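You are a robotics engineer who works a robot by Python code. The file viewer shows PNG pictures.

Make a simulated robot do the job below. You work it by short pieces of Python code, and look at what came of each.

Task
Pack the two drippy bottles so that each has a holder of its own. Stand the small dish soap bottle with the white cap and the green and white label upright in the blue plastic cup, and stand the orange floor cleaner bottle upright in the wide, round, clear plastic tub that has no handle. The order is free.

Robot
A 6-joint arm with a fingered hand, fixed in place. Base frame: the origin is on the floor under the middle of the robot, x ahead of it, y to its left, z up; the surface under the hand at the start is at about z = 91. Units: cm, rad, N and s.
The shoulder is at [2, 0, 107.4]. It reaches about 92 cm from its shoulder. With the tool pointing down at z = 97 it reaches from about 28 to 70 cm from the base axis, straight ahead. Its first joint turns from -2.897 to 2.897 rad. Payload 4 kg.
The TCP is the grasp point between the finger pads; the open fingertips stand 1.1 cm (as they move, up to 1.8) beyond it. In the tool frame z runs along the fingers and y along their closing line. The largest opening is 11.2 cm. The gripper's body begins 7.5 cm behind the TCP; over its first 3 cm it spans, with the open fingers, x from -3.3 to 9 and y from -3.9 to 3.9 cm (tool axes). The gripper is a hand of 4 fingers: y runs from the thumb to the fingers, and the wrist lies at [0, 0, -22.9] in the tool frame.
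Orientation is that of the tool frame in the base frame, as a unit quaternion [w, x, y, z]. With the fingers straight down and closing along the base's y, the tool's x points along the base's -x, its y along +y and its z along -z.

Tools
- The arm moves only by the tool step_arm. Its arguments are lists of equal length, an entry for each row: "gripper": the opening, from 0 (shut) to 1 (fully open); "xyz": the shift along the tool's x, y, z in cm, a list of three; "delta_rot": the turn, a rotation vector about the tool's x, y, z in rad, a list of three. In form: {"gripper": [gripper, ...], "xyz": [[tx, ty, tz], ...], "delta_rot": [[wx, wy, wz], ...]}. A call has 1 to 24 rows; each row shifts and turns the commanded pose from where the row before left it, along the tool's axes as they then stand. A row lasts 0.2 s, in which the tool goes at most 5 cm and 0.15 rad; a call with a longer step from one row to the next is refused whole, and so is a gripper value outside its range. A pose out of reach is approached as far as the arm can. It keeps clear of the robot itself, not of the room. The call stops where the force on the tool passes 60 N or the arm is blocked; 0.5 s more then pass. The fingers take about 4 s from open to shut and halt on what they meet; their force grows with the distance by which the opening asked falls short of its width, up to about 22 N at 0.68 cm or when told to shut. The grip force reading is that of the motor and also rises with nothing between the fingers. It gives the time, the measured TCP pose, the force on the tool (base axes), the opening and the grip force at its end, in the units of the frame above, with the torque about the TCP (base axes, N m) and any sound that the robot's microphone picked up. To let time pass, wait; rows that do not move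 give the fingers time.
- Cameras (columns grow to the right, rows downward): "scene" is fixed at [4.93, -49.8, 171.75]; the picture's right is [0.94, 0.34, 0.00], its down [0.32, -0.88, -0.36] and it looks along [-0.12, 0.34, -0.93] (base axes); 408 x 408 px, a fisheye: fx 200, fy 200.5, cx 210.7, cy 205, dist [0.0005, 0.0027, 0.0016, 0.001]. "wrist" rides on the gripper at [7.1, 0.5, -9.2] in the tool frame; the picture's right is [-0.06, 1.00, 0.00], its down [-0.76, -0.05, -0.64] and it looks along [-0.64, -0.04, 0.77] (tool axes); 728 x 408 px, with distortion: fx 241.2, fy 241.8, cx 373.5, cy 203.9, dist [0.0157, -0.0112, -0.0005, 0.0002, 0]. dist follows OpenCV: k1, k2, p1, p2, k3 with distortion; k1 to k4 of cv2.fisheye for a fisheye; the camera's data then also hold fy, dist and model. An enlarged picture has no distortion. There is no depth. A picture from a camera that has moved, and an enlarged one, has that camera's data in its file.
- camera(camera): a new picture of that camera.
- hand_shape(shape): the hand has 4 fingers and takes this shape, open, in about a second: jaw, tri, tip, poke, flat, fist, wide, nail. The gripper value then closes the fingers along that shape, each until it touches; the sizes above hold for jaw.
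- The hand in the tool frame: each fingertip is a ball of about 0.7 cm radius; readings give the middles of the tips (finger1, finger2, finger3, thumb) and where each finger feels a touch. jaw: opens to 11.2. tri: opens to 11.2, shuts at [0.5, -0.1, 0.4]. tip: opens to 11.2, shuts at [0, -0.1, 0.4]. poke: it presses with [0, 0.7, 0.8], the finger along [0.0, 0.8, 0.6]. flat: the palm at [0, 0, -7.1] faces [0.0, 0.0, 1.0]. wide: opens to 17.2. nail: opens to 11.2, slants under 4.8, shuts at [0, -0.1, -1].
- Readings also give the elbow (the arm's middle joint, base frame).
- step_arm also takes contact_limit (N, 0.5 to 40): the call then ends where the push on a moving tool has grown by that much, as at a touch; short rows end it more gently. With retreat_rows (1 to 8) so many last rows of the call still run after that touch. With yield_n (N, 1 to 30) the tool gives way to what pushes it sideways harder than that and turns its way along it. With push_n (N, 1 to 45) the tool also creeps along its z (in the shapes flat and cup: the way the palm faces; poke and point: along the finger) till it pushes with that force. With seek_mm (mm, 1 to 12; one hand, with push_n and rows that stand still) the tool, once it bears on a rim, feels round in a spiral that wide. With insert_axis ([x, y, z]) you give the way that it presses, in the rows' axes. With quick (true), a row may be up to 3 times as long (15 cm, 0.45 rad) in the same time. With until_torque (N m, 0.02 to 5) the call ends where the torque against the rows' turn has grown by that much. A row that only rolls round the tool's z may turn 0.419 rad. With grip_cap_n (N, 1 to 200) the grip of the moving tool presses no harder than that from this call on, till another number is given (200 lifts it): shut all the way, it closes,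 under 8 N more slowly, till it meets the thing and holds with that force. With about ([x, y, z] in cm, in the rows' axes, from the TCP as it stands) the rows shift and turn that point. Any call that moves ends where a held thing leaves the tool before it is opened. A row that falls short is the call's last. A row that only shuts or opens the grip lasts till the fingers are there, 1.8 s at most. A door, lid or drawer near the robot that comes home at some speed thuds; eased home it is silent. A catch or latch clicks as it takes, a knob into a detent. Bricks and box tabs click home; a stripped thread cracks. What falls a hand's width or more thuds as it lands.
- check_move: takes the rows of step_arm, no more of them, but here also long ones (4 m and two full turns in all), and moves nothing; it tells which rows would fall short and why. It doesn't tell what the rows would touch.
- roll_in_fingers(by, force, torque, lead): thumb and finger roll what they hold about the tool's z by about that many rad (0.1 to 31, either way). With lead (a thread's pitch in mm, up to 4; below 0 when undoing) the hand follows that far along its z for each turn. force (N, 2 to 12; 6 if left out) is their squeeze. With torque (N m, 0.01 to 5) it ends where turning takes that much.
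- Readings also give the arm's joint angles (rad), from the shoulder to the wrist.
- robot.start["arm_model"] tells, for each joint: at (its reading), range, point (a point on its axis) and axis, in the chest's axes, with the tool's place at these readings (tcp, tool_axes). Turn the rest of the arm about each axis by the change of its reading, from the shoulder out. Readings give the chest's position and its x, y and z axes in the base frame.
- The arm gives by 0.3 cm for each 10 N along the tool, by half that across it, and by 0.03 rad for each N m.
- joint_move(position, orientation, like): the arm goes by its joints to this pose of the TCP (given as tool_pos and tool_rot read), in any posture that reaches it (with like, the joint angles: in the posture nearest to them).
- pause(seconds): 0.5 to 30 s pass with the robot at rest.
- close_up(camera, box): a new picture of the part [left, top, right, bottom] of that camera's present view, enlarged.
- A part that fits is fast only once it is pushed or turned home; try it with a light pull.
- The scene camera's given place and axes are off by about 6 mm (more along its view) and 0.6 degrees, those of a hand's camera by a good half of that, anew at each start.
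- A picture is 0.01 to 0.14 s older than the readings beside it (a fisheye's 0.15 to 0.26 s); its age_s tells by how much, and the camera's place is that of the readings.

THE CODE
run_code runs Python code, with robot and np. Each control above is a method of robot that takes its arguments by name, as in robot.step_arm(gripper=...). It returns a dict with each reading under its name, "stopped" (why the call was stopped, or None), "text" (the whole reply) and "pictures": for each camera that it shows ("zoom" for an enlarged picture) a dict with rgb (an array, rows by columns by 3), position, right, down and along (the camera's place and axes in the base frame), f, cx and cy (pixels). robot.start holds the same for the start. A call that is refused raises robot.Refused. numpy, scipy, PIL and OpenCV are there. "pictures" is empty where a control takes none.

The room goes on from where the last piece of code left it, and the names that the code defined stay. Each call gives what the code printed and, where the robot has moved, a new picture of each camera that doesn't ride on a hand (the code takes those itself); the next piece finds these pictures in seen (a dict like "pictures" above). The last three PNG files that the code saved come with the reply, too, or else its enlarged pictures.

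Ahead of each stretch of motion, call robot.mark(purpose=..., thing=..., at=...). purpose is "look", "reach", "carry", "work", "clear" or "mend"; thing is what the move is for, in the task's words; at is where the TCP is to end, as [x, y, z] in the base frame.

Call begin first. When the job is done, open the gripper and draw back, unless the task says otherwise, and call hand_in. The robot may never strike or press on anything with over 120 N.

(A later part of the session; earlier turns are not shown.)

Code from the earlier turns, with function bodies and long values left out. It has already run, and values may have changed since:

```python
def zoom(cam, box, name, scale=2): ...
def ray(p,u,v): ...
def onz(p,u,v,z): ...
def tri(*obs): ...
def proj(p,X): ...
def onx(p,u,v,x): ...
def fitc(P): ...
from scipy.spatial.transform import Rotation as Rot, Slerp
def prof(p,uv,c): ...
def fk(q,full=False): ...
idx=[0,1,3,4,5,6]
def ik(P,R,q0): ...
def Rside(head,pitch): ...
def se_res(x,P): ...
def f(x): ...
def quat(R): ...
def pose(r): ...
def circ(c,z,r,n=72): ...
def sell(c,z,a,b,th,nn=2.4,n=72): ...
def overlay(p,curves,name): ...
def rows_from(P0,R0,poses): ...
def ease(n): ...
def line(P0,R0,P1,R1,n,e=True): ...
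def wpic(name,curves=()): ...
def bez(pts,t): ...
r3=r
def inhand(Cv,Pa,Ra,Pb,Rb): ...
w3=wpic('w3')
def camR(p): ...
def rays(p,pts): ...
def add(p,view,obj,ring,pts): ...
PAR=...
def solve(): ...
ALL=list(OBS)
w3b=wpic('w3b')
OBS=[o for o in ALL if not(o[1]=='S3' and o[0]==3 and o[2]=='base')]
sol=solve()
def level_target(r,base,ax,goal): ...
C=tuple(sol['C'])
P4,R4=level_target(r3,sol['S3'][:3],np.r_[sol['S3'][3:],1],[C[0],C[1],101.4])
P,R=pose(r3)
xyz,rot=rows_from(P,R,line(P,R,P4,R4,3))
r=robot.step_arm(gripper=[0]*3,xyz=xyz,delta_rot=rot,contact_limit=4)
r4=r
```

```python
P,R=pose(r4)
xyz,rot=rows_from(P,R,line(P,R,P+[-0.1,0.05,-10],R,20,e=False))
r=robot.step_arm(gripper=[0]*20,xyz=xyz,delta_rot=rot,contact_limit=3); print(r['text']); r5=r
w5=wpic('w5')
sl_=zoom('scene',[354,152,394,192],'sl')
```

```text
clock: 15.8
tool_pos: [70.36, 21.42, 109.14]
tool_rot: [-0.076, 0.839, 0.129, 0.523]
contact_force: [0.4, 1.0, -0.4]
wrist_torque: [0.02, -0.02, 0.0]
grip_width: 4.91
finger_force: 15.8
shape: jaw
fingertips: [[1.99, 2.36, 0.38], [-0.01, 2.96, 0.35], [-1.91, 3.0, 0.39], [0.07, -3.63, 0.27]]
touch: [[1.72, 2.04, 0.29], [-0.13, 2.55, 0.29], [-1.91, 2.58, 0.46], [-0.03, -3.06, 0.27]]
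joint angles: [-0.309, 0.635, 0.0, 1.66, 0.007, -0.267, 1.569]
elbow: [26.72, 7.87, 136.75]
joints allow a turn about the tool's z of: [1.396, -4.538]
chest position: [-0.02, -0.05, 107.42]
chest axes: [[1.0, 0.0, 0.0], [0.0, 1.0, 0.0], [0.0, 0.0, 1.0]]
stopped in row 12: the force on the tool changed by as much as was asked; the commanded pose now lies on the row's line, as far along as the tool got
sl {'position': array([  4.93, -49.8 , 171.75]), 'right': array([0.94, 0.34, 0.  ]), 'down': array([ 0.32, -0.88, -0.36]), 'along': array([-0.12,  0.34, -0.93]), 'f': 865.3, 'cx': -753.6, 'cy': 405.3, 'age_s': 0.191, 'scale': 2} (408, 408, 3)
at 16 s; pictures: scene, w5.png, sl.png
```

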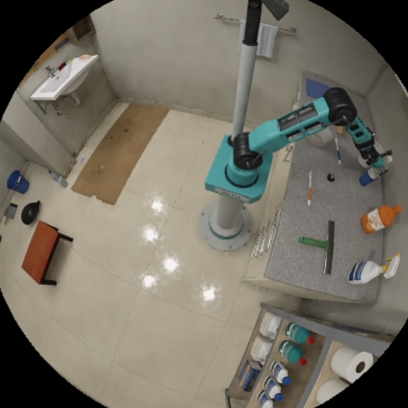

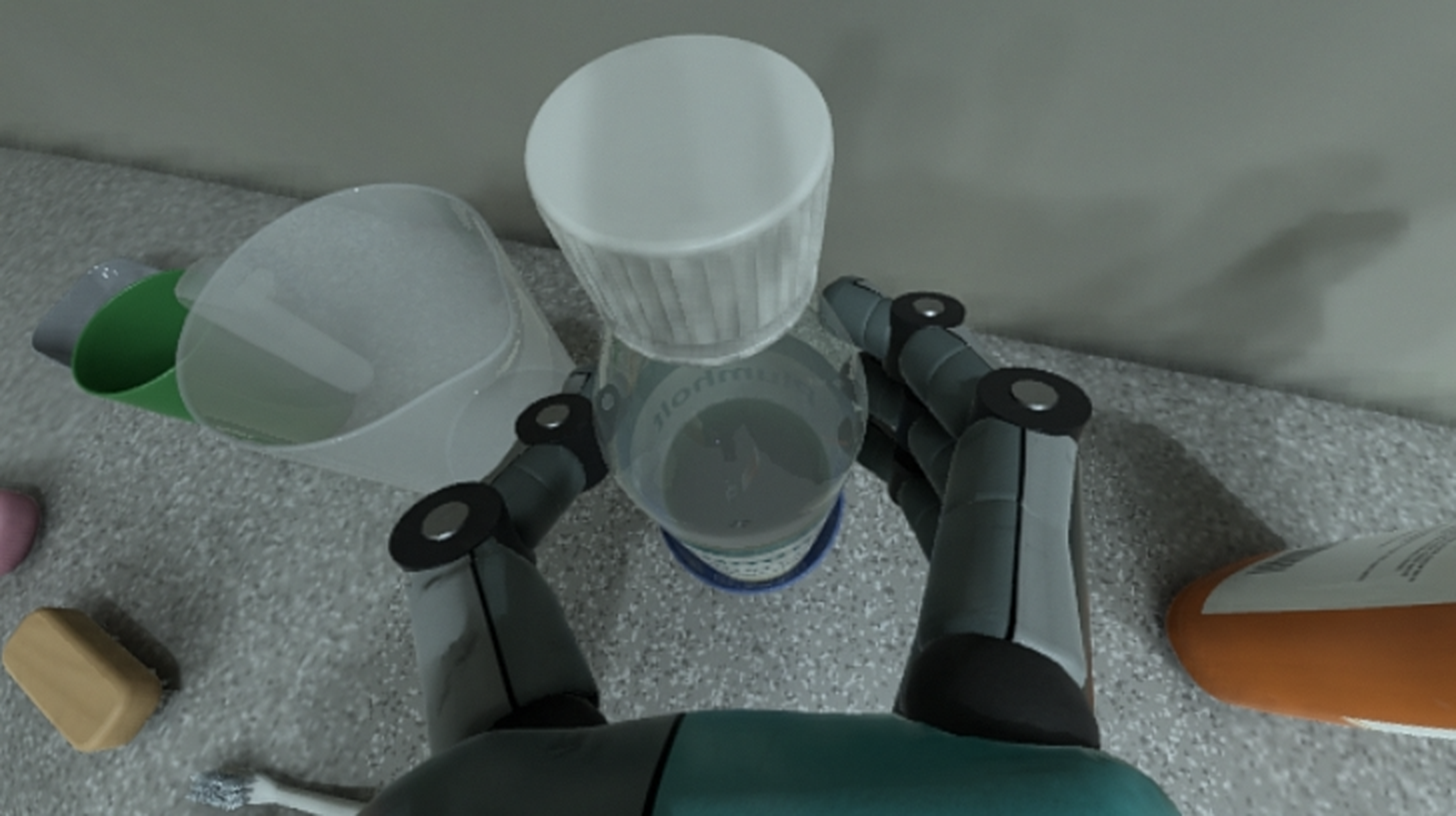

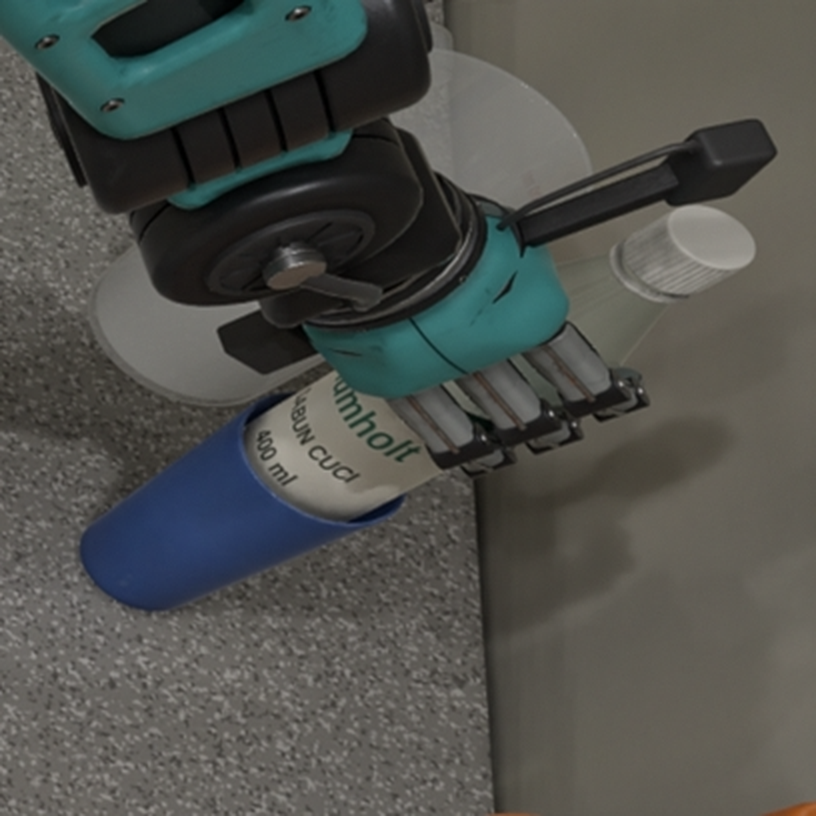

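```python
P,R=pose(r5)
robot.mark(purpose='work',thing='seat the small dish soap bottle in the blue plastic cup',at=(P+[0,0,-0.6]).tolist())
xyz,rot=rows_from(P,R,line(P,R,P+[0,0.2,-1.8],R,9,e=False))
r=robot.step_arm(gripper=[0]*9,xyz=xyz,delta_rot=rot,contact_limit=5); print(r['text']); r6=r
w6=wpic('w6')
wm_=zoom('wrist',[320,225,440,310],'wm')
sm=zoom('scene',[354,152,394,192],'sm')
```

```text
clock: 17.0
tool_pos: [70.37, 21.42, 109.13]
tool_rot: [-0.076, 0.839, 0.129, 0.523]
contact_force: [-0.7, 1.0, 1.0]
wrist_torque: [0.02, -0.01, -0.03]
grip_width: 4.91
finger_force: 15.9
shape: jaw
fingertips: [[1.99, 2.36, 0.38], [-0.01, 2.96, 0.35], [-1.91, 3.0, 0.39], [0.07, -3.63, 0.27]]
touch: [[1.75, 2.02, 0.41], [-0.03, 2.68, 0.19], [-1.88, 2.65, 0.43], [-0.03, -3.07, 0.22]]
joint angles: [-0.307, 0.635, 0.0, 1.66, 0.007, -0.267, 1.569]
elbow: [26.72, 7.87, 136.75]
joints allow a turn about the tool's z of: [1.396, -4.538]
chest position: [-0.02, -0.05, 107.42]
chest axes: [[1.0, 0.0, 0.0], [0.0, 1.0, 0.0], [0.0, 0.0, 1.0]]
stopped in row 4: the force on the tool changed by as much as was asked; the commanded pose now lies on the row's line, as far along as the tool got
wm {'position': array([ 65.41,  19.75, 119.65]), 'right': array([ 0.27, -0.96, -0.05]), 'down': array([-0.89, -0.23, -0.4 ]), 'along': array([ 0.38,  0.15, -0.91]), 'f': 1165.2, 'cx': 332.6, 'cy': -101.6, 'age_s': 0.029, 'scale': 2} (409, 728, 3)
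sm {'position': array([  4.93, -49.8 , 171.75]), 'right': array([0.94, 0.34, 0.  ]), 'down': array([ 0.32, -0.88, -0.36]), 'along': array([-0.12,  0.34, -0.93]), 'f': 865.3, 'cx': -753.6, 'cy': 405.3, 'age_s': 0.204, 'scale': 2} (408, 408, 3)
at 17 s; pictures: scene, w6.png, wm.png, sm.png
```

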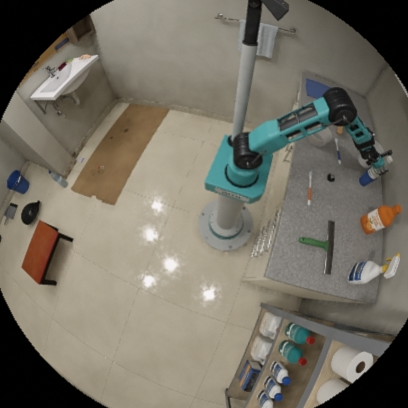

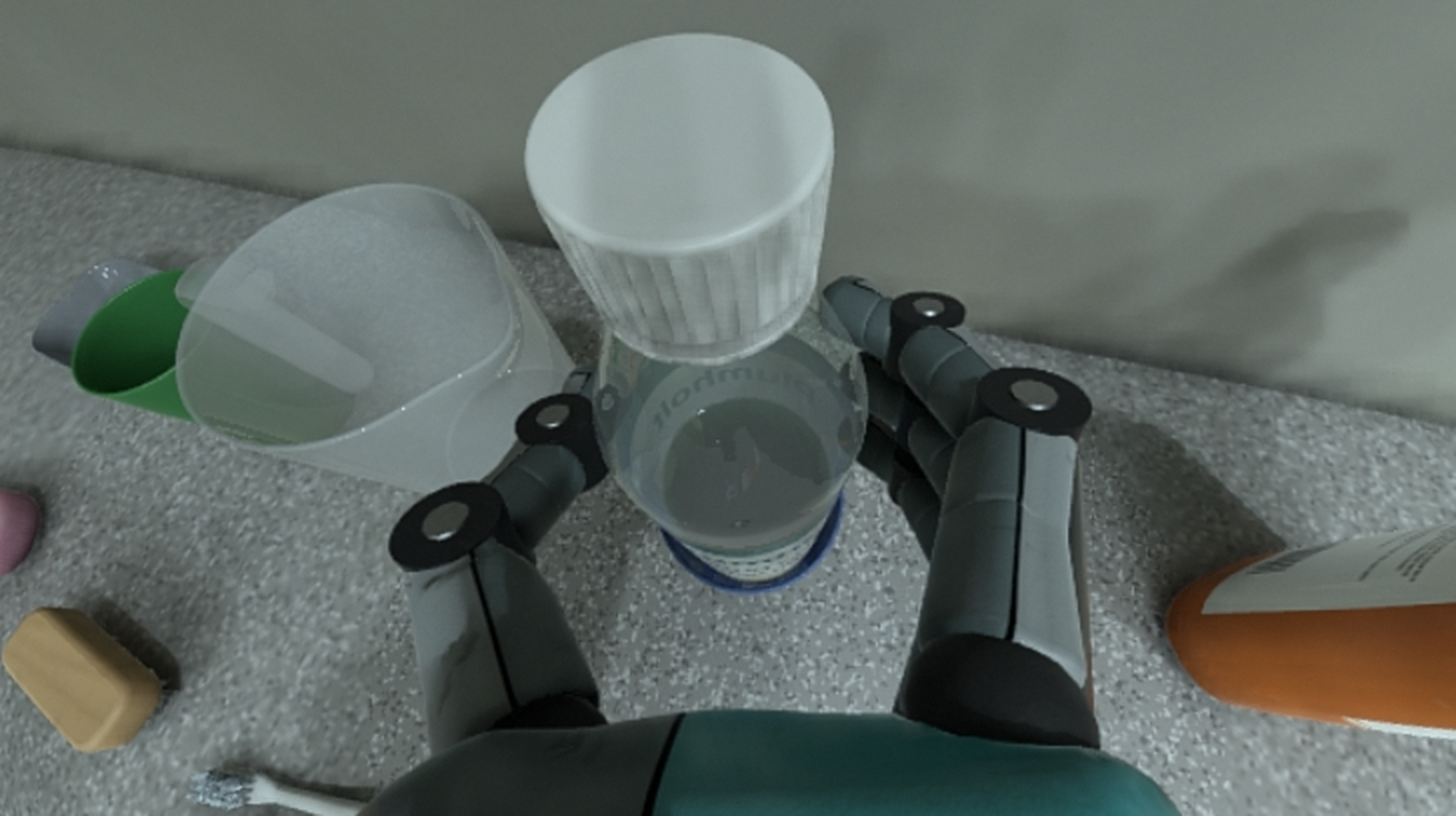

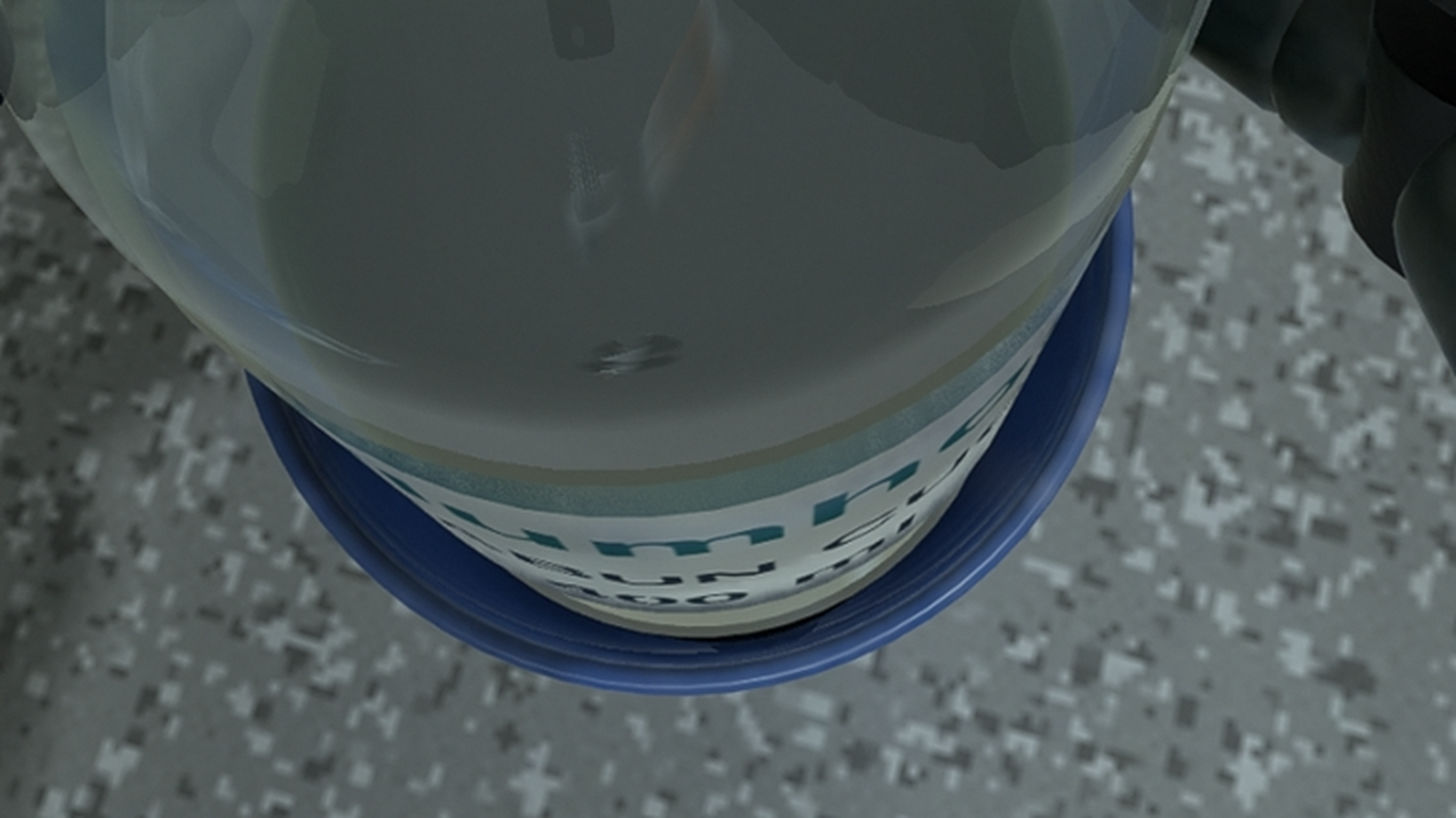

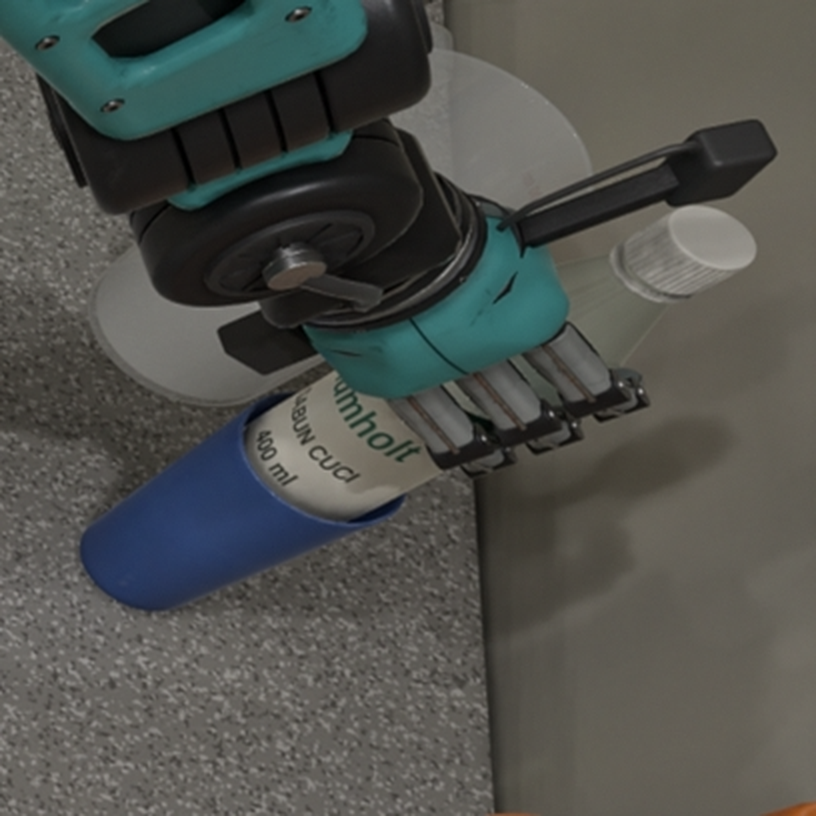

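```python
P,R=pose(r6)
robot.mark(purpose='clear',thing='small dish soap bottle',at=(P-9*R[:,2]).tolist())
r=robot.step_arm(gripper=[0.8],xyz=[[0,0,0]],delta_rot=[[0,0,0]]); print(r['text']); r7=r
w7=wpic('w7'); sn=zoom('scene',[354,152,394,192],'sn')
O=tuple(sol['O']); T=tuple(sol['T'])
P7,R7=pose(r7)
RO=Rside(-52,18); GO=np.array([O[0],O[1],104.0])-0.2*RO[:,2]; PGO=GO-9*RO[:,2]
HS=[((x,6.0,z),1.1) for x in(-2,0,2) for z in(0.3,-2,-4)]+[((0,-6.1,z),1.2) for z in(0.3,-2,-4)]+[((x,y,-8.5),1.6) for x in(-2,2) for y in(-3,0,3)]+[((7.5,.5,-9.7),1.8),((-7,0,-14),2.5),((0,0,-15),5),((0,0,-22.9),7)]
def dcyl(X,c,r,zt): 
    dr=np.linalg.norm(X[:2]-np.array(c))-r; dz=X[2]-zt
    return max(dr,dz) if (dr<0 or dz<0) else np.hypot(dr,dz)
uO=np.array([np.cos(-0.98),np.sin(-0.98)])
def clear(P,R,obs):
    return {k:round(float(min(dcyl(P+R@np.array(h),*o)-rad for h,rad in HS for o in v)),1) for k,v in obs.items()}
obs={'soap':[(C,3.4,112),(C,2.4,116.5),(C,3.7,101)],'jug':[((71.4,37.8),6.5,106)],'orange':[(np.array(O)+k*1.9*uO,3.15,109) for k in(-1,0,1)]+[(O,2.1,116.1)]}
n=20; ts=ease(n); sl=Slerp([0,1],Rot.from_matrix([R7,RO]))
def ss(t,a,b): u=np.clip((t-a)/(b-a),0,1); return 0.4*u+0.6*(3*u*u-2*u**3)
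ctrl=[P7,P7-11*R7[:,2]+[0,0,-2],np.array([55,16.5,112]),PGO-9*RO[:,2]+[-1,0,0],PGO]
path=[(bez(ctrl,t),sl(ss((i+1)/n,0.2,1.0)).as_matrix()) for i,t in enumerate(ts)]
q=np.array(r7['joint angles'])
for P,R in path:
    q,e=ik(P,R,q); print(P,q,round(e,2),clear(P,R,obs))
print(ik(GO,RO,q),clear(GO,RO,obs))
xyz,rot=rows_from(P7,R7,path); print(np.linalg.norm(xyz,axis=1).max(),np.linalg.norm(rot,axis=1).max())
print(robot.check_move(gripper=[0.9]*n,xyz=xyz,delta_rot=rot)['text'])
```

```text
clock: 18.8
tool_pos: [70.36, 21.41, 109.11]
tool_rot: [-0.076, 0.84, 0.129, 0.522]
contact_force: [-0.2, -0.2, 0.7]
mean force: [0.27, -0.07, 0.37]
wrist_torque: [-0.01, 0.01, 0.03]
grip_width: 8.96
finger_force: 0.1
shape: jaw
fingertips: [[1.82, 5.05, 0.47], [-0.06, 5.08, 0.44], [-1.91, 5.04, 0.59], [0.05, -5.26, 0.32]]
joint angles: [-0.307, 0.635, 0.0, 1.66, 0.007, -0.265, 1.569]
elbow: [26.72, 7.87, 136.75]
joints allow a turn about the tool's z of: [1.396, -4.538]
chest position: [-0.02, -0.05, 107.42]
chest axes: [[1.0, 0.0, 0.0], [0.0, 1.0, 0.0], [0.0, 0.0, 1.0]]
sn {'position': array([  4.93, -49.8 , 171.75]), 'right': array([0.94, 0.34, 0.  ]), 'down': array([ 0.32, -0.88, -0.36]), 'along': array([-0.12,  0.34, -0.93]), 'f': 865.3, 'cx': -753.6, 'cy': 405.3, 'age_s': 0.179, 'scale': 2} (408, 408, 3)
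[ 69.53  21.16 109.36] [-0.31  0.62  0.    1.69  0.01 -0.28  1.57] 0.0 {'soap': 0.9, 'jug': 4.5, 'orange': 12.9}
[ 68.42  20.81 109.67] [-0.31  0.59  0.    1.74  0.01 -0.29  1.57] 0.0 {'soap': 1.1, 'jug': 5.3, 'orange': 12.9}
[ 67.09  20.37 110.03] [-0.31  0.55  0.    1.79  0.01 -0.31  1.57] 0.0 {'soap': 1.6, 'jug': 6.3, 'orange': 12.8}
[ 65.64  19.86 110.38] [-0.31  0.52  0.    1.85  0.01 -0.33  1.57] 0.0 {'soap': 2.3, 'jug': 7.5, 'orange': 12.8}
[ 64.17  19.27 110.69] [-0.33  0.48  0.    1.91  0.07 -0.36  1.62] 0.0 {'soap': 3.2, 'jug': 8.6, 'orange': 12.7}
[ 62.77  18.58 110.93] [-0.37  0.45  0.    1.96  0.16 -0.38  1.69] 0.0 {'soap': 3.9, 'jug': 9.7, 'orange': 12.7}
[ 61.54  17.79 111.09] [-0.42  0.43  0.    2.    0.28 -0.39  1.78] 0.0 {'soap': 4.5, 'jug': 10.8, 'orange': 12.6}
[ 60.55  16.89 111.14] [-0.47  0.42  0.    2.04  0.4  -0.39  1.89] 0.0 {'soap': 4.9, 'jug': 11.7, 'orange': 12.6}
[ 59.88  15.86 111.08] [-0.52  0.43  0.    2.05  0.53 -0.37  2.  ] 0.0 {'soap': 5.0, 'jug': 12.5, 'orange': 12.4}
[ 59.55  14.7  110.9 ] [-0.56  0.45  0.    2.05  0.66 -0.34  2.11] 0.0 {'soap': 4.8, 'jug': 13.3, 'orange': 12.1}
[ 59.58  13.43 110.62] [-0.58  0.49  0.    2.03  0.76 -0.3   2.2 ] 0.0 {'soap': 4.5, 'jug': 14.1, 'orange': 11.6}
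[ 59.94  12.07 110.25] [-0.6   0.53  0.    2.    0.86 -0.25  2.27] 0.0 {'soap': 4.2, 'jug': 14.9, 'orange': 10.9}
[ 60.58  10.64 109.8 ] [-0.6   0.58  0.    1.94  0.93 -0.19  2.32] 0.0 {'soap': 4.2, 'jug': 15.8, 'orange': 10.1}
[ 61.44   9.2  109.31] [-0.59  0.63  0.    1.87  1.   -0.13  2.35] 0.0 {'soap': 4.5, 'jug': 16.7, 'orange': 9.1}
[ 62.44   7.78 108.81] [-0.58  0.69  0.    1.79  1.05 -0.07  2.37] 0.0 {'soap': 5.1, 'jug': 17.2, 'orange': 8.1}
[ 63.5    6.44 108.31] [-0.56  0.75  0.    1.7   1.1  -0.02  2.37] 0.0 {'soap': 5.3, 'jug': 17.9, 'orange': 7.1}
[ 64.52   5.23 107.84] [-0.55  0.8   0.    1.61  1.15  0.03  2.36] 0.0 {'soap': 5.8, 'jug': 17.1, 'orange': 6.1}
[ 65.44   4.19 107.43] [-0.53  0.85  0.    1.51  1.19  0.07  2.34] 0.0 {'soap': 6.4, 'jug': 15.6, 'orange': 5.3}
[ 66.2    3.35 107.09] [-0.51  0.9   0.    1.43  1.22  0.11  2.31] 0.0 {'soap': 6.5, 'jug': 14.4, 'orange': 4.7}
[ 66.75   2.75 106.84] [-0.5   0.93  0.    1.36  1.25  0.13  2.29] 0.0 {'soap': 5.9, 'jug': 13.5, 'orange': 4.3}
(array([-0.35,  1.03,  0.  ,  1.21,  1.13,  0.06,  2.2 ]), np.float64(5.2712080948616524e-14)) {'soap': 3.8, 'jug': 14.9, 'orange': 1.0}
1.8062252769295521 0.09837613658957374
every row is in reach
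fingertips at the last pose, as now bent (base frame): [[63.3, -1.1, 108.6], [63.0, -0.6, 106.8], [62.6, -0.2, 104.9], [71.0, 5.9, 106.8]]
at 19 s; pictures: scene, w7.png, sn.png
```

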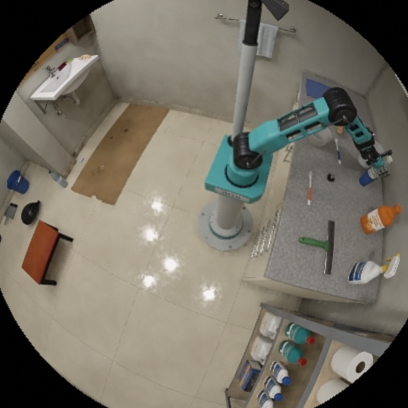

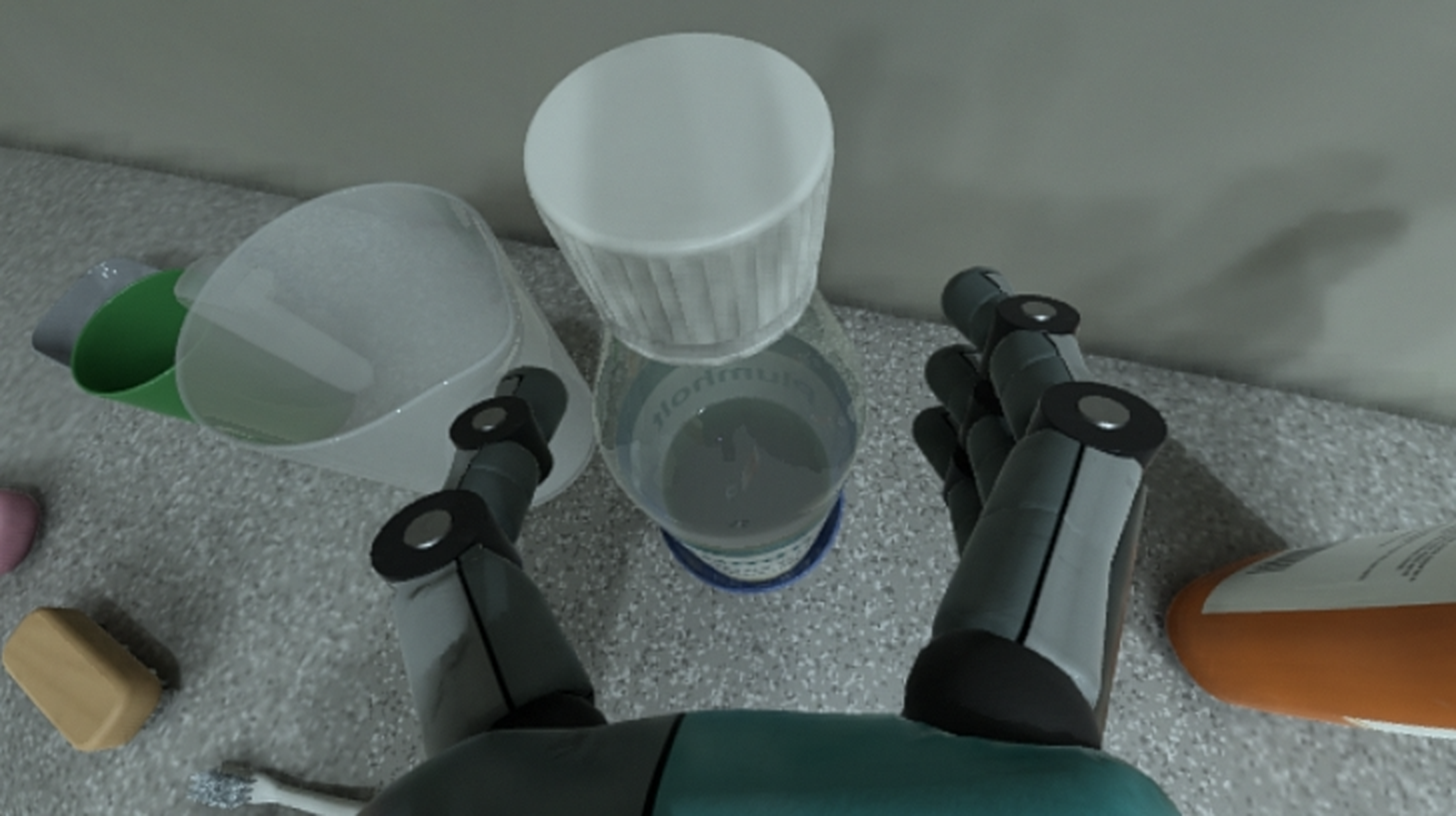

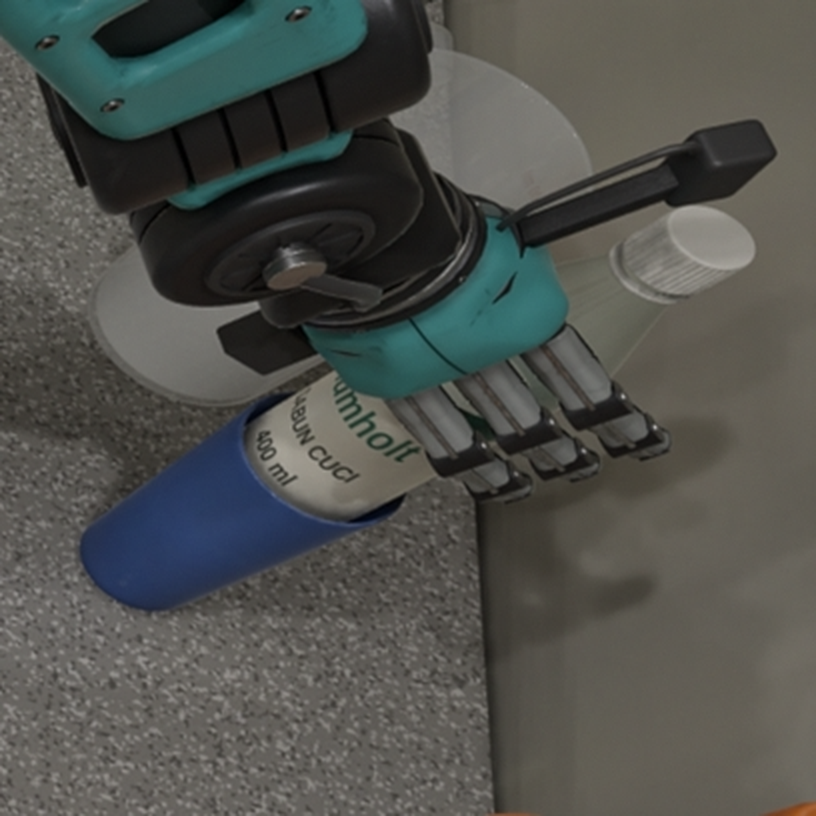

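```python
robot.mark(purpose='reach',thing='orange floor cleaner bottle',at=GO.tolist())
r=robot.step_arm(gripper=[0.85,0.9]+[0.92]*(n-2),xyz=xyz,delta_rot=rot); print(r['text'],PGO,quat(RO)); r8=r
w8=wpic('w8',[sell(O,91.3,5,3.09,-0.98),sell(O,104,5.1,3.15,-0.98)])
so=zoom('scene',[335,135,408,245],'so')
```

```text
clock: 23.3
tool_pos: [66.8, 2.96, 106.76]
tool_rot: [0.259, 0.727, -0.355, 0.528]
contact_force: [0.1, -0.9, -0.4]
wrist_torque: [-0.01, -0.02, -0.01]
grip_width: 10.34
finger_force: 0.1
shape: jaw
fingertips: [[1.96, 5.86, 0.46], [-0.03, 5.76, 0.52], [-1.92, 5.84, 0.49], [-0.01, -5.98, 0.34]]
joint angles: [-0.506, 0.935, 0.0, 1.353, 1.25, 0.138, 2.285]
elbow: [31.12, 16.13, 127.56]
joints allow a turn about the tool's z of: [0.698, -5.236]
chest position: [-0.01, -0.04, 107.42]
chest axes: [[1.0, 0.0, -0.0001], [0.0, 1.0, -0.0001], [0.0001, 0.0001, 1.0]] [ 66.75   2.75 106.84] [0.25766809511315864, 0.7271396578990493, -0.3546497075959983, 0.5282978852629286]
so {'position': array([  4.93, -49.8 , 171.75]), 'right': array([0.94, 0.34, 0.  ]), 'down': array([ 0.32, -0.88, -0.36]), 'along': array([-0.12,  0.34, -0.93]), 'f': 460.7, 'cx': -330.5, 'cy': 263.2, 'age_s': 0.196, 'scale': 2} (408, 408, 3)
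at 23 s; pictures: scene, w8.png, so.png
```

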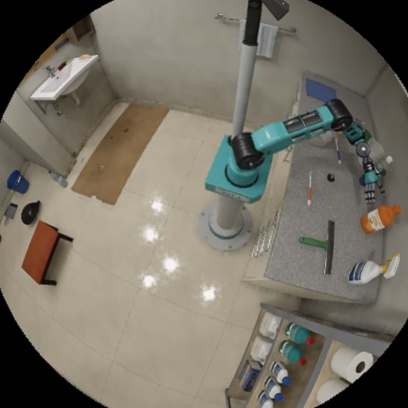

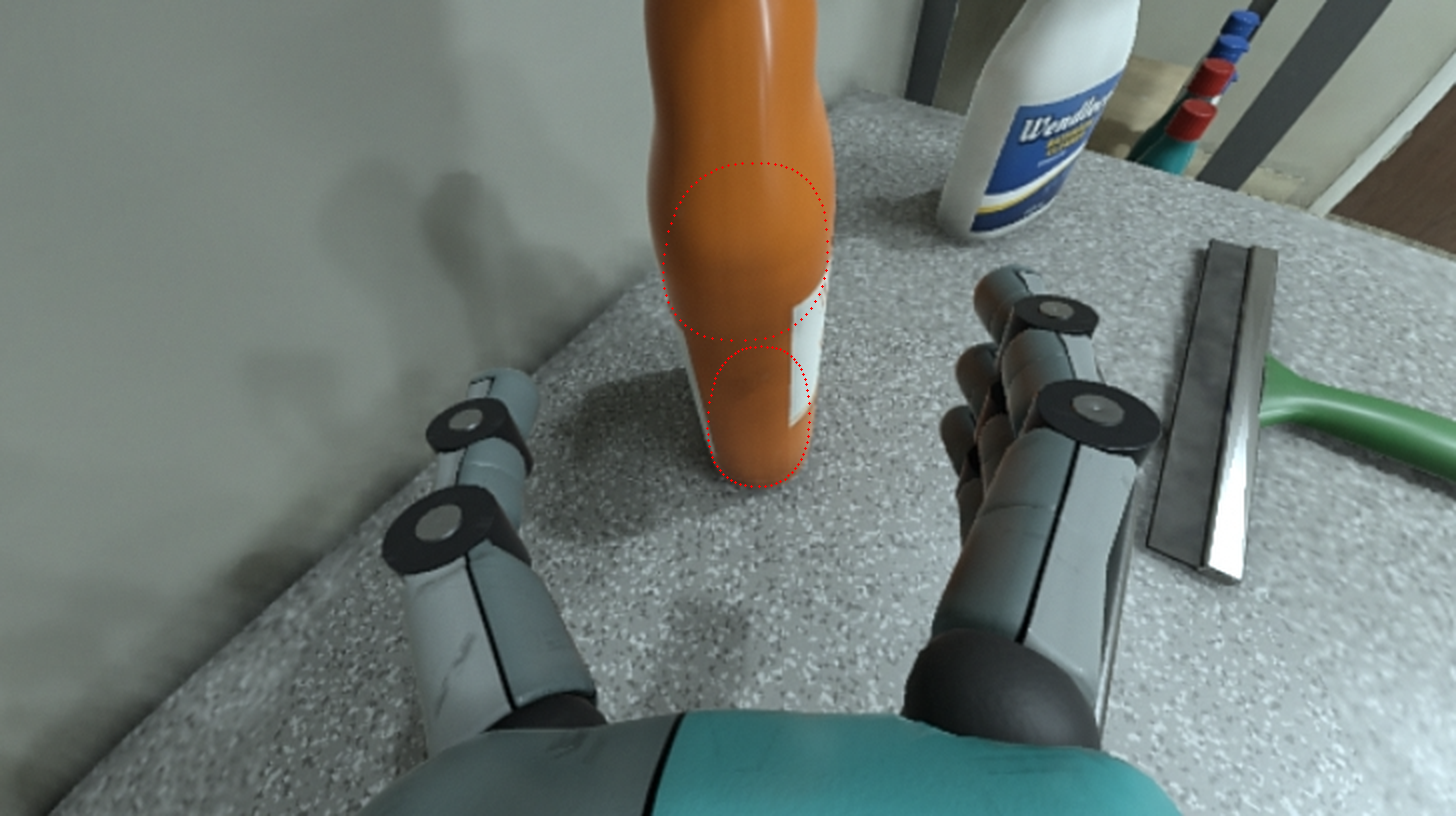

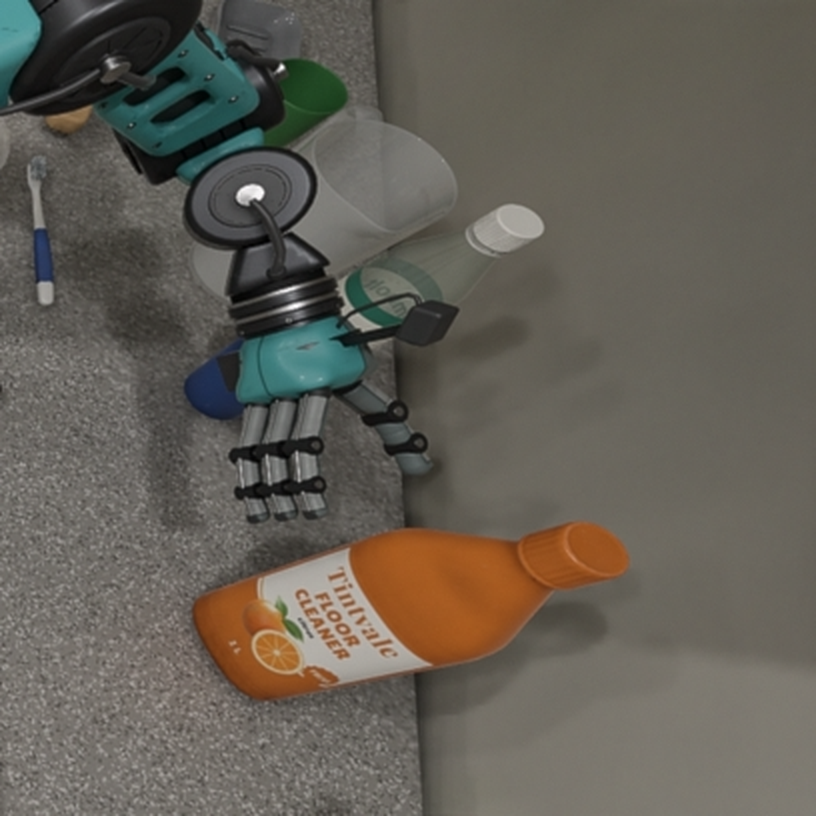

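```python
GO=np.array([O[0],O[1],103.8])-0.25*RO[:,2]
P,R=pose(r8)
xyz,rot=rows_from(P,R,line(P,R,GO,RO,7))
r=robot.step_arm(gripper=np.linspace(0.92,0.8,7).tolist(),xyz=xyz,delta_rot=rot); print(r['text'],GO)
if r['stopped'] is None and np.linalg.norm(r['contact_force'])<3:
    r=robot.step_arm(gripper=[0,0],xyz=[[0,0,0]]*2,delta_rot=[[0,0,0]]*2,grip_cap_n=200); print(r['text'])
r9=r
w9=wpic('w9')
sp=zoom('scene',[335,135,408,245],'sp')
```

```text
clock: 25.1
tool_pos: [71.83, -4.03, 104.01]
tool_rot: [0.259, 0.727, -0.355, 0.528]
contact_force: [0.3, 0.1, -1.1]
wrist_torque: [0.0, 0.02, 0.04]
grip_width: 8.98
finger_force: 0.0
shape: jaw
fingertips: [[1.83, 5.04, 0.47], [-0.04, 4.97, 0.5], [-1.89, 4.99, 0.5], [0.04, -5.02, 0.35]]
joint angles: [-0.349, 1.03, 0.0, 1.22, 1.136, 0.058, 2.211]
elbow: [35.43, 12.12, 124.25]
joints allow a turn about the tool's z of: [0.698, -5.236]
chest position: [-0.02, -0.05, 107.42]
chest axes: [[1.0, 0.0, 0.0], [0.0, 1.0, 0.0], [0.0, 0.0, 1.0]] [ 71.99  -3.96 103.88]
clock: 27.4
tool_pos: [71.81, -4.03, 104.03]
tool_rot: [0.259, 0.727, -0.356, 0.528]
contact_force: [-0.4, -1.1, -0.3]
mean force: [-0.26, -0.03, -0.05]
wrist_torque: [0.04, -0.02, -0.01]
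grip_width: 5.46
finger_force: 22.7
shape: jaw
fingertips: [[1.95, 3.22, 0.47], [-0.06, 3.34, 0.43], [-1.87, 3.05, 0.42], [0.01, -3.83, 0.36]]
touch: [[1.98, 2.77, 0.35], [-0.07, 2.94, 0.42], [-1.94, 2.88, 0.51], [0.04, -3.29, 0.29]]
joint angles: [-0.349, 1.03, 0.0, 1.22, 1.136, 0.058, 2.213]
elbow: [35.43, 12.12, 124.25]
joints allow a turn about the tool's z of: [0.698, -5.236]
chest position: [-0.02, -0.05, 107.42]
chest axes: [[1.0, 0.0, 0.0], [0.0, 1.0, 0.0], [0.0, 0.0, 1.0]]
sp {'position': array([  4.93, -49.8 , 171.75]), 'right': array([0.94, 0.34, 0.  ]), 'down': array([ 0.32, -0.88, -0.36]), 'along': array([-0.12,  0.34, -0.93]), 'f': 460.7, 'cx': -330.5, 'cy': 263.2, 'age_s': 0.198, 'scale': 2} (408, 408, 3)
at 27 s; pictures: scene, w9.png, sp.png
```

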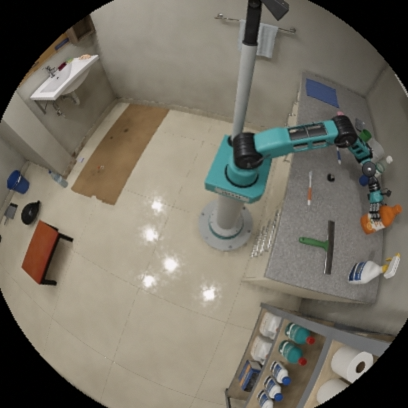

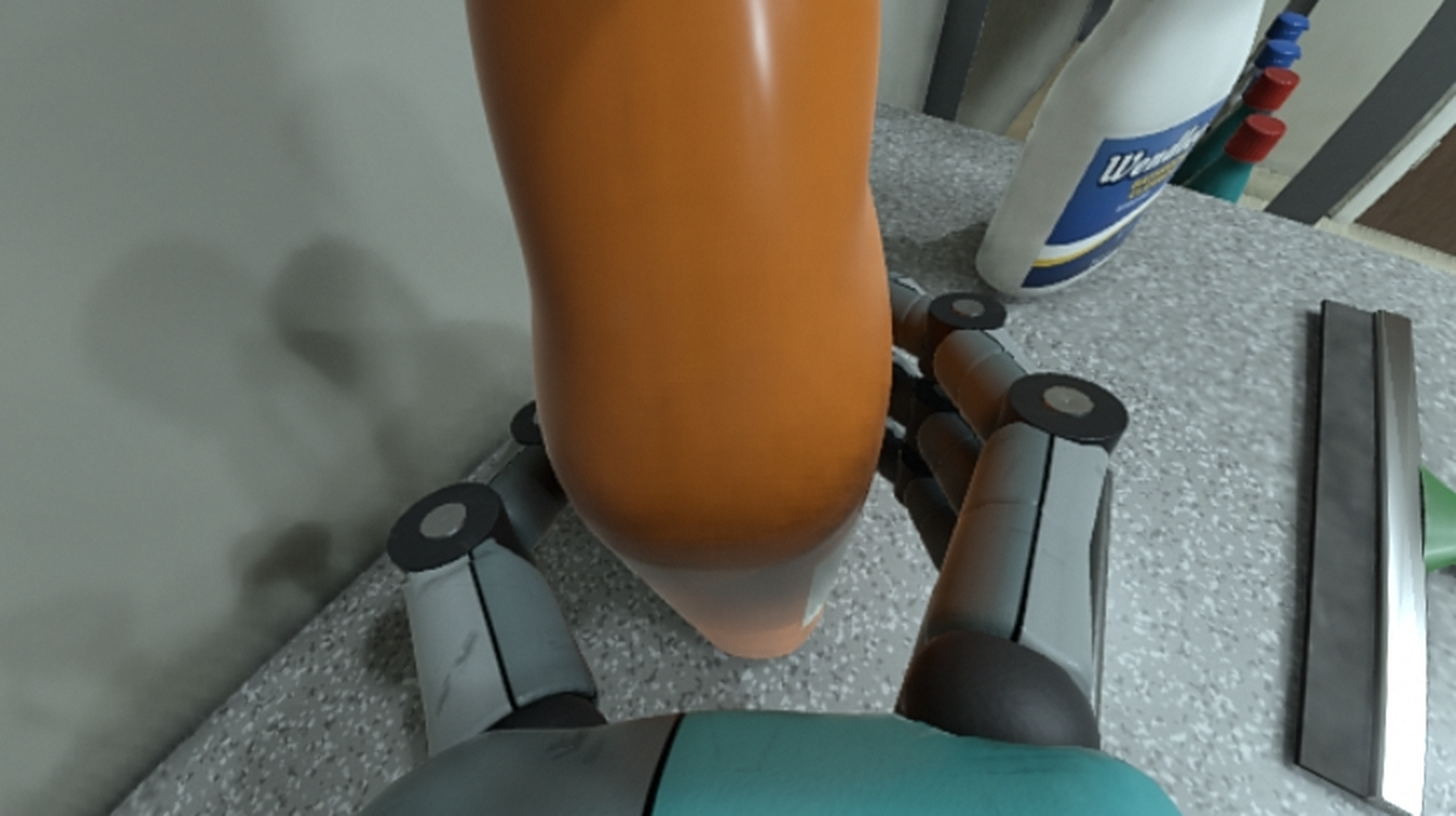

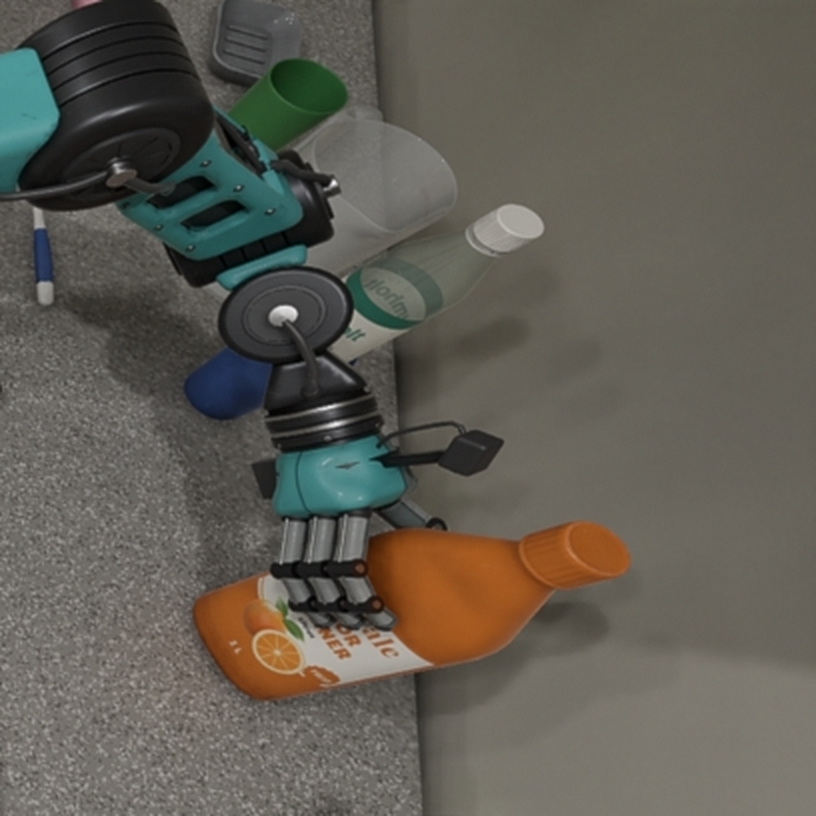

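```python
P9,R9=pose(r9); offO=R9.T@(np.array([O[0],O[1],90.92])-P9); print(offO)
def Rz(a): return Rot.from_rotvec([0,0,a]).as_matrix()
for hd in (25,32,40,48):
    Rt=Rz(np.radians(hd+52))@R9; Pt=np.array([T[0],T[1],91.2])-Rt@offO; h=np.array([np.cos(np.radians(hd)),np.sin(np.radians(hd)),0])
    print(hd,[ (lambda a:(a[0][idx],round(a[1],1)))(ik(Pt+d,Rr,[-1,0.4,0,2.3,0.5,-0.6,2.2])) for d,Rr in [([0,0,0],Rt),([0,0,10],Rt),(-5*h+[0,0,5],Rt),(-10*h+[0,0,14],Rside(hd,28))]])
dh=np.radians(36+52); RT=Rz(dh)@R9; PT=np.array([T[0],T[1],100.5])-RT@offO
n=24; ts=ease(n)
PL=P9+[-0.5,0,4]
ctrl=[PL,PL+[-3,0,7],np.array([58,14,117]),PT+[10,-7,3],PT]
path=[(bez(ctrl,t),Rz(dh*ss((i+1)/n,0.05,1.0))@R9) for i,t in enumerate(ts)]
obs2={k:obs[k] for k in('soap','jug')}; q=np.array(r9['joint angles'])
for P,R in path:
    q,e=ik(P,R,q); b=P+R@offO; print(b,q[idx],round(e,2),clear(P,R,obs2),'b-soap',round(np.linalg.norm(b[:2]-C),1),'b-tub',round(np.linalg.norm(b[:2]-T),1))
xyz,rot=rows_from(PL,R9,path); print(np.linalg.norm(xyz,axis=1).max(),np.linalg.norm(rot,axis=1).max())
```

```text
[-12.38  -0.2    4.33]
25 [(array([-1.31,  0.62,  2.42,  1.11, -0.61,  2.79]), np.float64(0.0)), (array([-1.28,  0.31,  2.32,  0.89, -0.4 ,  2.36]), np.float64(0.0)), (array([-1.45,  0.43,  2.53,  1.12, -0.45,  2.77]), np.float64(0.0)), (array([-1.53,  0.01,  2.37,  0.9 ,  0.03,  2.27]), np.float64(0.0))]
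32 [(array([-1.24,  0.6 ,  2.48,  1.04, -0.79,  2.7 ]), np.float64(0.0)), (array([-1.19,  0.26,  2.36,  0.72, -0.54,  2.21]), np.float64(0.0)), (array([-1.35,  0.38,  2.57,  1.  , -0.62,  2.62]), np.float64(0.7)), (array([-1.4 , -0.07,  2.43,  0.72, -0.09,  2.13]), np.float64(0.0))]
40 [(array([-1.11,  0.54,  2.5 ,  0.78, -0.99,  2.4 ]), np.float64(0.0)), (array([-1.04,  0.2 ,  2.39,  0.41, -0.65,  1.94]), np.float64(0.0)), (array([-1.15,  0.28,  2.57,  0.64, -0.8 ,  2.22]), np.float64(1.5)), (array([-1.16, -0.16,  2.48,  0.41, -0.19,  1.88]), np.float64(0.0))]
48 [(array([-0.83,  0.47,  2.5 , -0.02, -1.08,  1.55]), np.float64(0.0)), (array([-0.83,  0.18,  2.4 , -0.01, -0.7 ,  1.56]), np.float64(0.0)), (array([-0.83,  0.23,  2.57, -0.01, -0.89,  1.56]), np.float64(1.5)), (array([-0.82, -0.19,  2.49, -0.02, -0.24,  1.56]), np.float64(0.0))]
[71.41 -4.11 95.41] [-0.36  0.95  1.23  1.15  0.09  2.15] 0.0 {'soap': 5.0, 'jug': 16.7} b-soap 26.0 b-tub 54.8
[71.06 -3.95 96.04] [-0.36  0.91  1.28  1.13  0.07  2.16] 0.0 {'soap': 5.9, 'jug': 17.4} b-soap 25.9 b-tub 54.5
[70.57 -3.59 96.78] [-0.36  0.87  1.36  1.1   0.04  2.17] 0.0 {'soap': 7.2, 'jug': 18.4} b-soap 25.5 b-tub 53.9
[69.91 -2.97 97.57] [-0.36  0.81  1.44  1.06  0.    2.19] 0.0 {'soap': 8.7, 'jug': 19.6} b-soap 24.8 b-tub 53.0
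[69.05 -2.02 98.39] [-0.37  0.76  1.53  1.02 -0.04  2.2 ] 0.0 {'soap': 10.2, 'jug': 20.8} b-soap 23.9 b-tub 51.7
[67.99 -0.7  99.2 ] [-0.39  0.7   1.62  0.99 -0.08  2.21] 0.0 {'soap': 11.0, 'jug': 22.1} b-soap 22.6 b-tub 50.0
[66.71  1.01 99.97] [-0.41  0.64  1.71  0.96 -0.13  2.22] 0.0 {'soap': 9.7, 'jug': 23.5} b-soap 21.1 b-tub 47.9
[ 65.22   3.09 100.68] [-0.44  0.58  1.79  0.93 -0.17  2.22] 0.0 {'soap': 8.6, 'jug': 22.4} b-soap 19.3 b-tub 45.4
[ 63.54   5.52 101.3 ] [-0.48  0.53  1.88  0.9  -0.21  2.22] 0.0 {'soap': 7.4, 'jug': 21.2} b-soap 17.5 b-tub 42.4
[ 61.68   8.24 101.82] [-0.53  0.48  1.95  0.88 -0.25  2.23] 0.0 {'soap': 6.1, 'jug': 19.5} b-soap 15.9 b-tub 39.1
[ 59.68  11.18 102.23] [-0.59  0.43  2.02  0.86 -0.28  2.23] 0.0 {'soap': 6.1, 'jug': 17.9} b-soap 14.8 b-tub 35.6
[ 57.56  14.27 102.53] [-0.65  0.39  2.08  0.84 -0.31  2.23] 0.0 {'soap': 7.5, 'jug': 16.8} b-soap 14.5 b-tub 31.9
[ 55.36  17.41 102.71] [-0.71  0.35  2.14  0.83 -0.33  2.23] 0.0 {'soap': 10.0, 'jug': 16.4} b-soap 15.2 b-tub 28.0
[ 53.12  20.52 102.79] [-0.78  0.32  2.18  0.82 -0.36  2.24] 0.0 {'soap': 13.1, 'jug': 16.7} b-soap 16.8 b-tub 24.2
[ 50.9   23.51 102.77] [-0.85  0.3   2.22  0.8  -0.38  2.24] 0.0 {'soap': 15.0, 'jug': 17.6} b-soap 19.0 b-tub 20.5
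[ 48.72  26.32 102.65] [-0.91  0.29  2.25  0.79 -0.4   2.23] 0.0 {'soap': 16.1, 'jug': 19.0} b-soap 21.6 b-tub 17.0
[ 46.62  28.88 102.46] [-0.96  0.28  2.28  0.77 -0.43  2.23] 0.0 {'soap': 17.6, 'jug': 20.8} b-soap 24.3 b-tub 13.7
[ 44.64  31.15 102.21] [-1.01  0.27  2.3   0.75 -0.46  2.22] 0.0 {'soap': 19.2, 'jug': 22.1} b-soap 26.9 b-tub 10.7
[ 42.8   33.11 101.92] [-1.05  0.26  2.32  0.73 -0.49  2.21] 0.0 {'soap': 20.9, 'jug': 22.4} b-soap 29.3 b-tub 8.0
[ 41.15  34.75 101.6 ] [-1.08  0.26  2.34  0.71 -0.52  2.19] 0.0 {'soap': 22.5, 'jug': 22.9} b-soap 31.4 b-tub 5.7
[ 39.7   36.08 101.28] [-1.1   0.25  2.36  0.68 -0.55  2.17] 0.0 {'soap': 24.0, 'jug': 23.5} b-soap 33.3 b-tub 3.8
[ 38.47  37.11 100.98] [-1.11  0.25  2.37  0.65 -0.58  2.15] 0.0 {'soap': 25.3, 'jug': 24.0} b-soap 34.9 b-tub 2.1
[ 37.48  37.88 100.71] [-1.12  0.25  2.38  0.62 -0.6   2.13] 0.0 {'soap': 26.3, 'jug': 24.5} b-soap 36.1 b-tub 0.9
[ 36.75  38.4  100.5 ] [-1.12  0.25  2.39  0.6  -0.62  2.11] 0.0 {'soap': 27.0, 'jug': 24.9} b-soap 37.0 b-tub 0.0
3.8076305915740405 0.08752912007733736
at 27 s; pictures: none, as the robot has not moved
```

```python
dh=np.radians(26+52); RT=Rz(dh)@R9; PT=np.array([T[0],T[1],100.5])-RT@offO
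robot.mark(purpose='carry',thing='orange floor cleaner bottle to the clear plastic tub',at=(PT-[0,0,9.3]).tolist())
xyz,rot=rows_from(P9,R9,line(P9,R9,PL,R9,4))
r=robot.step_arm(gripper=[0]*4,xyz=xyz,delta_rot=rot); print(r['text'],PL); r10=r
w10=wpic('w10')
sq=zoom('scene',[335,135,408,245],'sq')
```

```text
clock: 28.7
tool_pos: [71.53, -3.88, 107.94]
tool_rot: [0.259, 0.727, -0.355, 0.528]
contact_force: [-0.5, 0.3, -4.5]
wrist_torque: [0.0, 0.01, -0.03]
grip_width: 5.46
finger_force: 22.4
shape: jaw
fingertips: [[1.86, 3.24, 0.47], [-0.06, 3.34, 0.43], [-1.87, 3.05, 0.42], [0.01, -3.83, 0.36]]
touch: [[1.93, 2.85, 0.41], [0.05, 2.82, 0.4], [-1.94, 2.84, 0.46], [0.04, -3.35, 0.24]]
joint angles: [-0.354, 0.963, 0.0, 1.215, 1.145, 0.091, 2.147]
elbow: [34.06, 11.86, 126.28]
joints allow a turn about the tool's z of: [0.873, -5.061]
chest position: [-0.01, -0.05, 107.42]
chest axes: [[1.0, 0.0, -0.0001], [0.0, 1.0, 0.0], [0.0001, 0.0, 1.0]] [ 71.31  -4.03 108.03]
sq {'position': array([  4.93, -49.8 , 171.75]), 'right': array([0.94, 0.34, 0.  ]), 'down': array([ 0.32, -0.88, -0.36]), 'along': array([-0.12,  0.34, -0.93]), 'f': 460.7, 'cx': -330.5, 'cy': 263.2, 'age_s': 0.187, 'scale': 2} (408, 408, 3)
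at 29 s; pictures: scene, w10.png, sq.png
```

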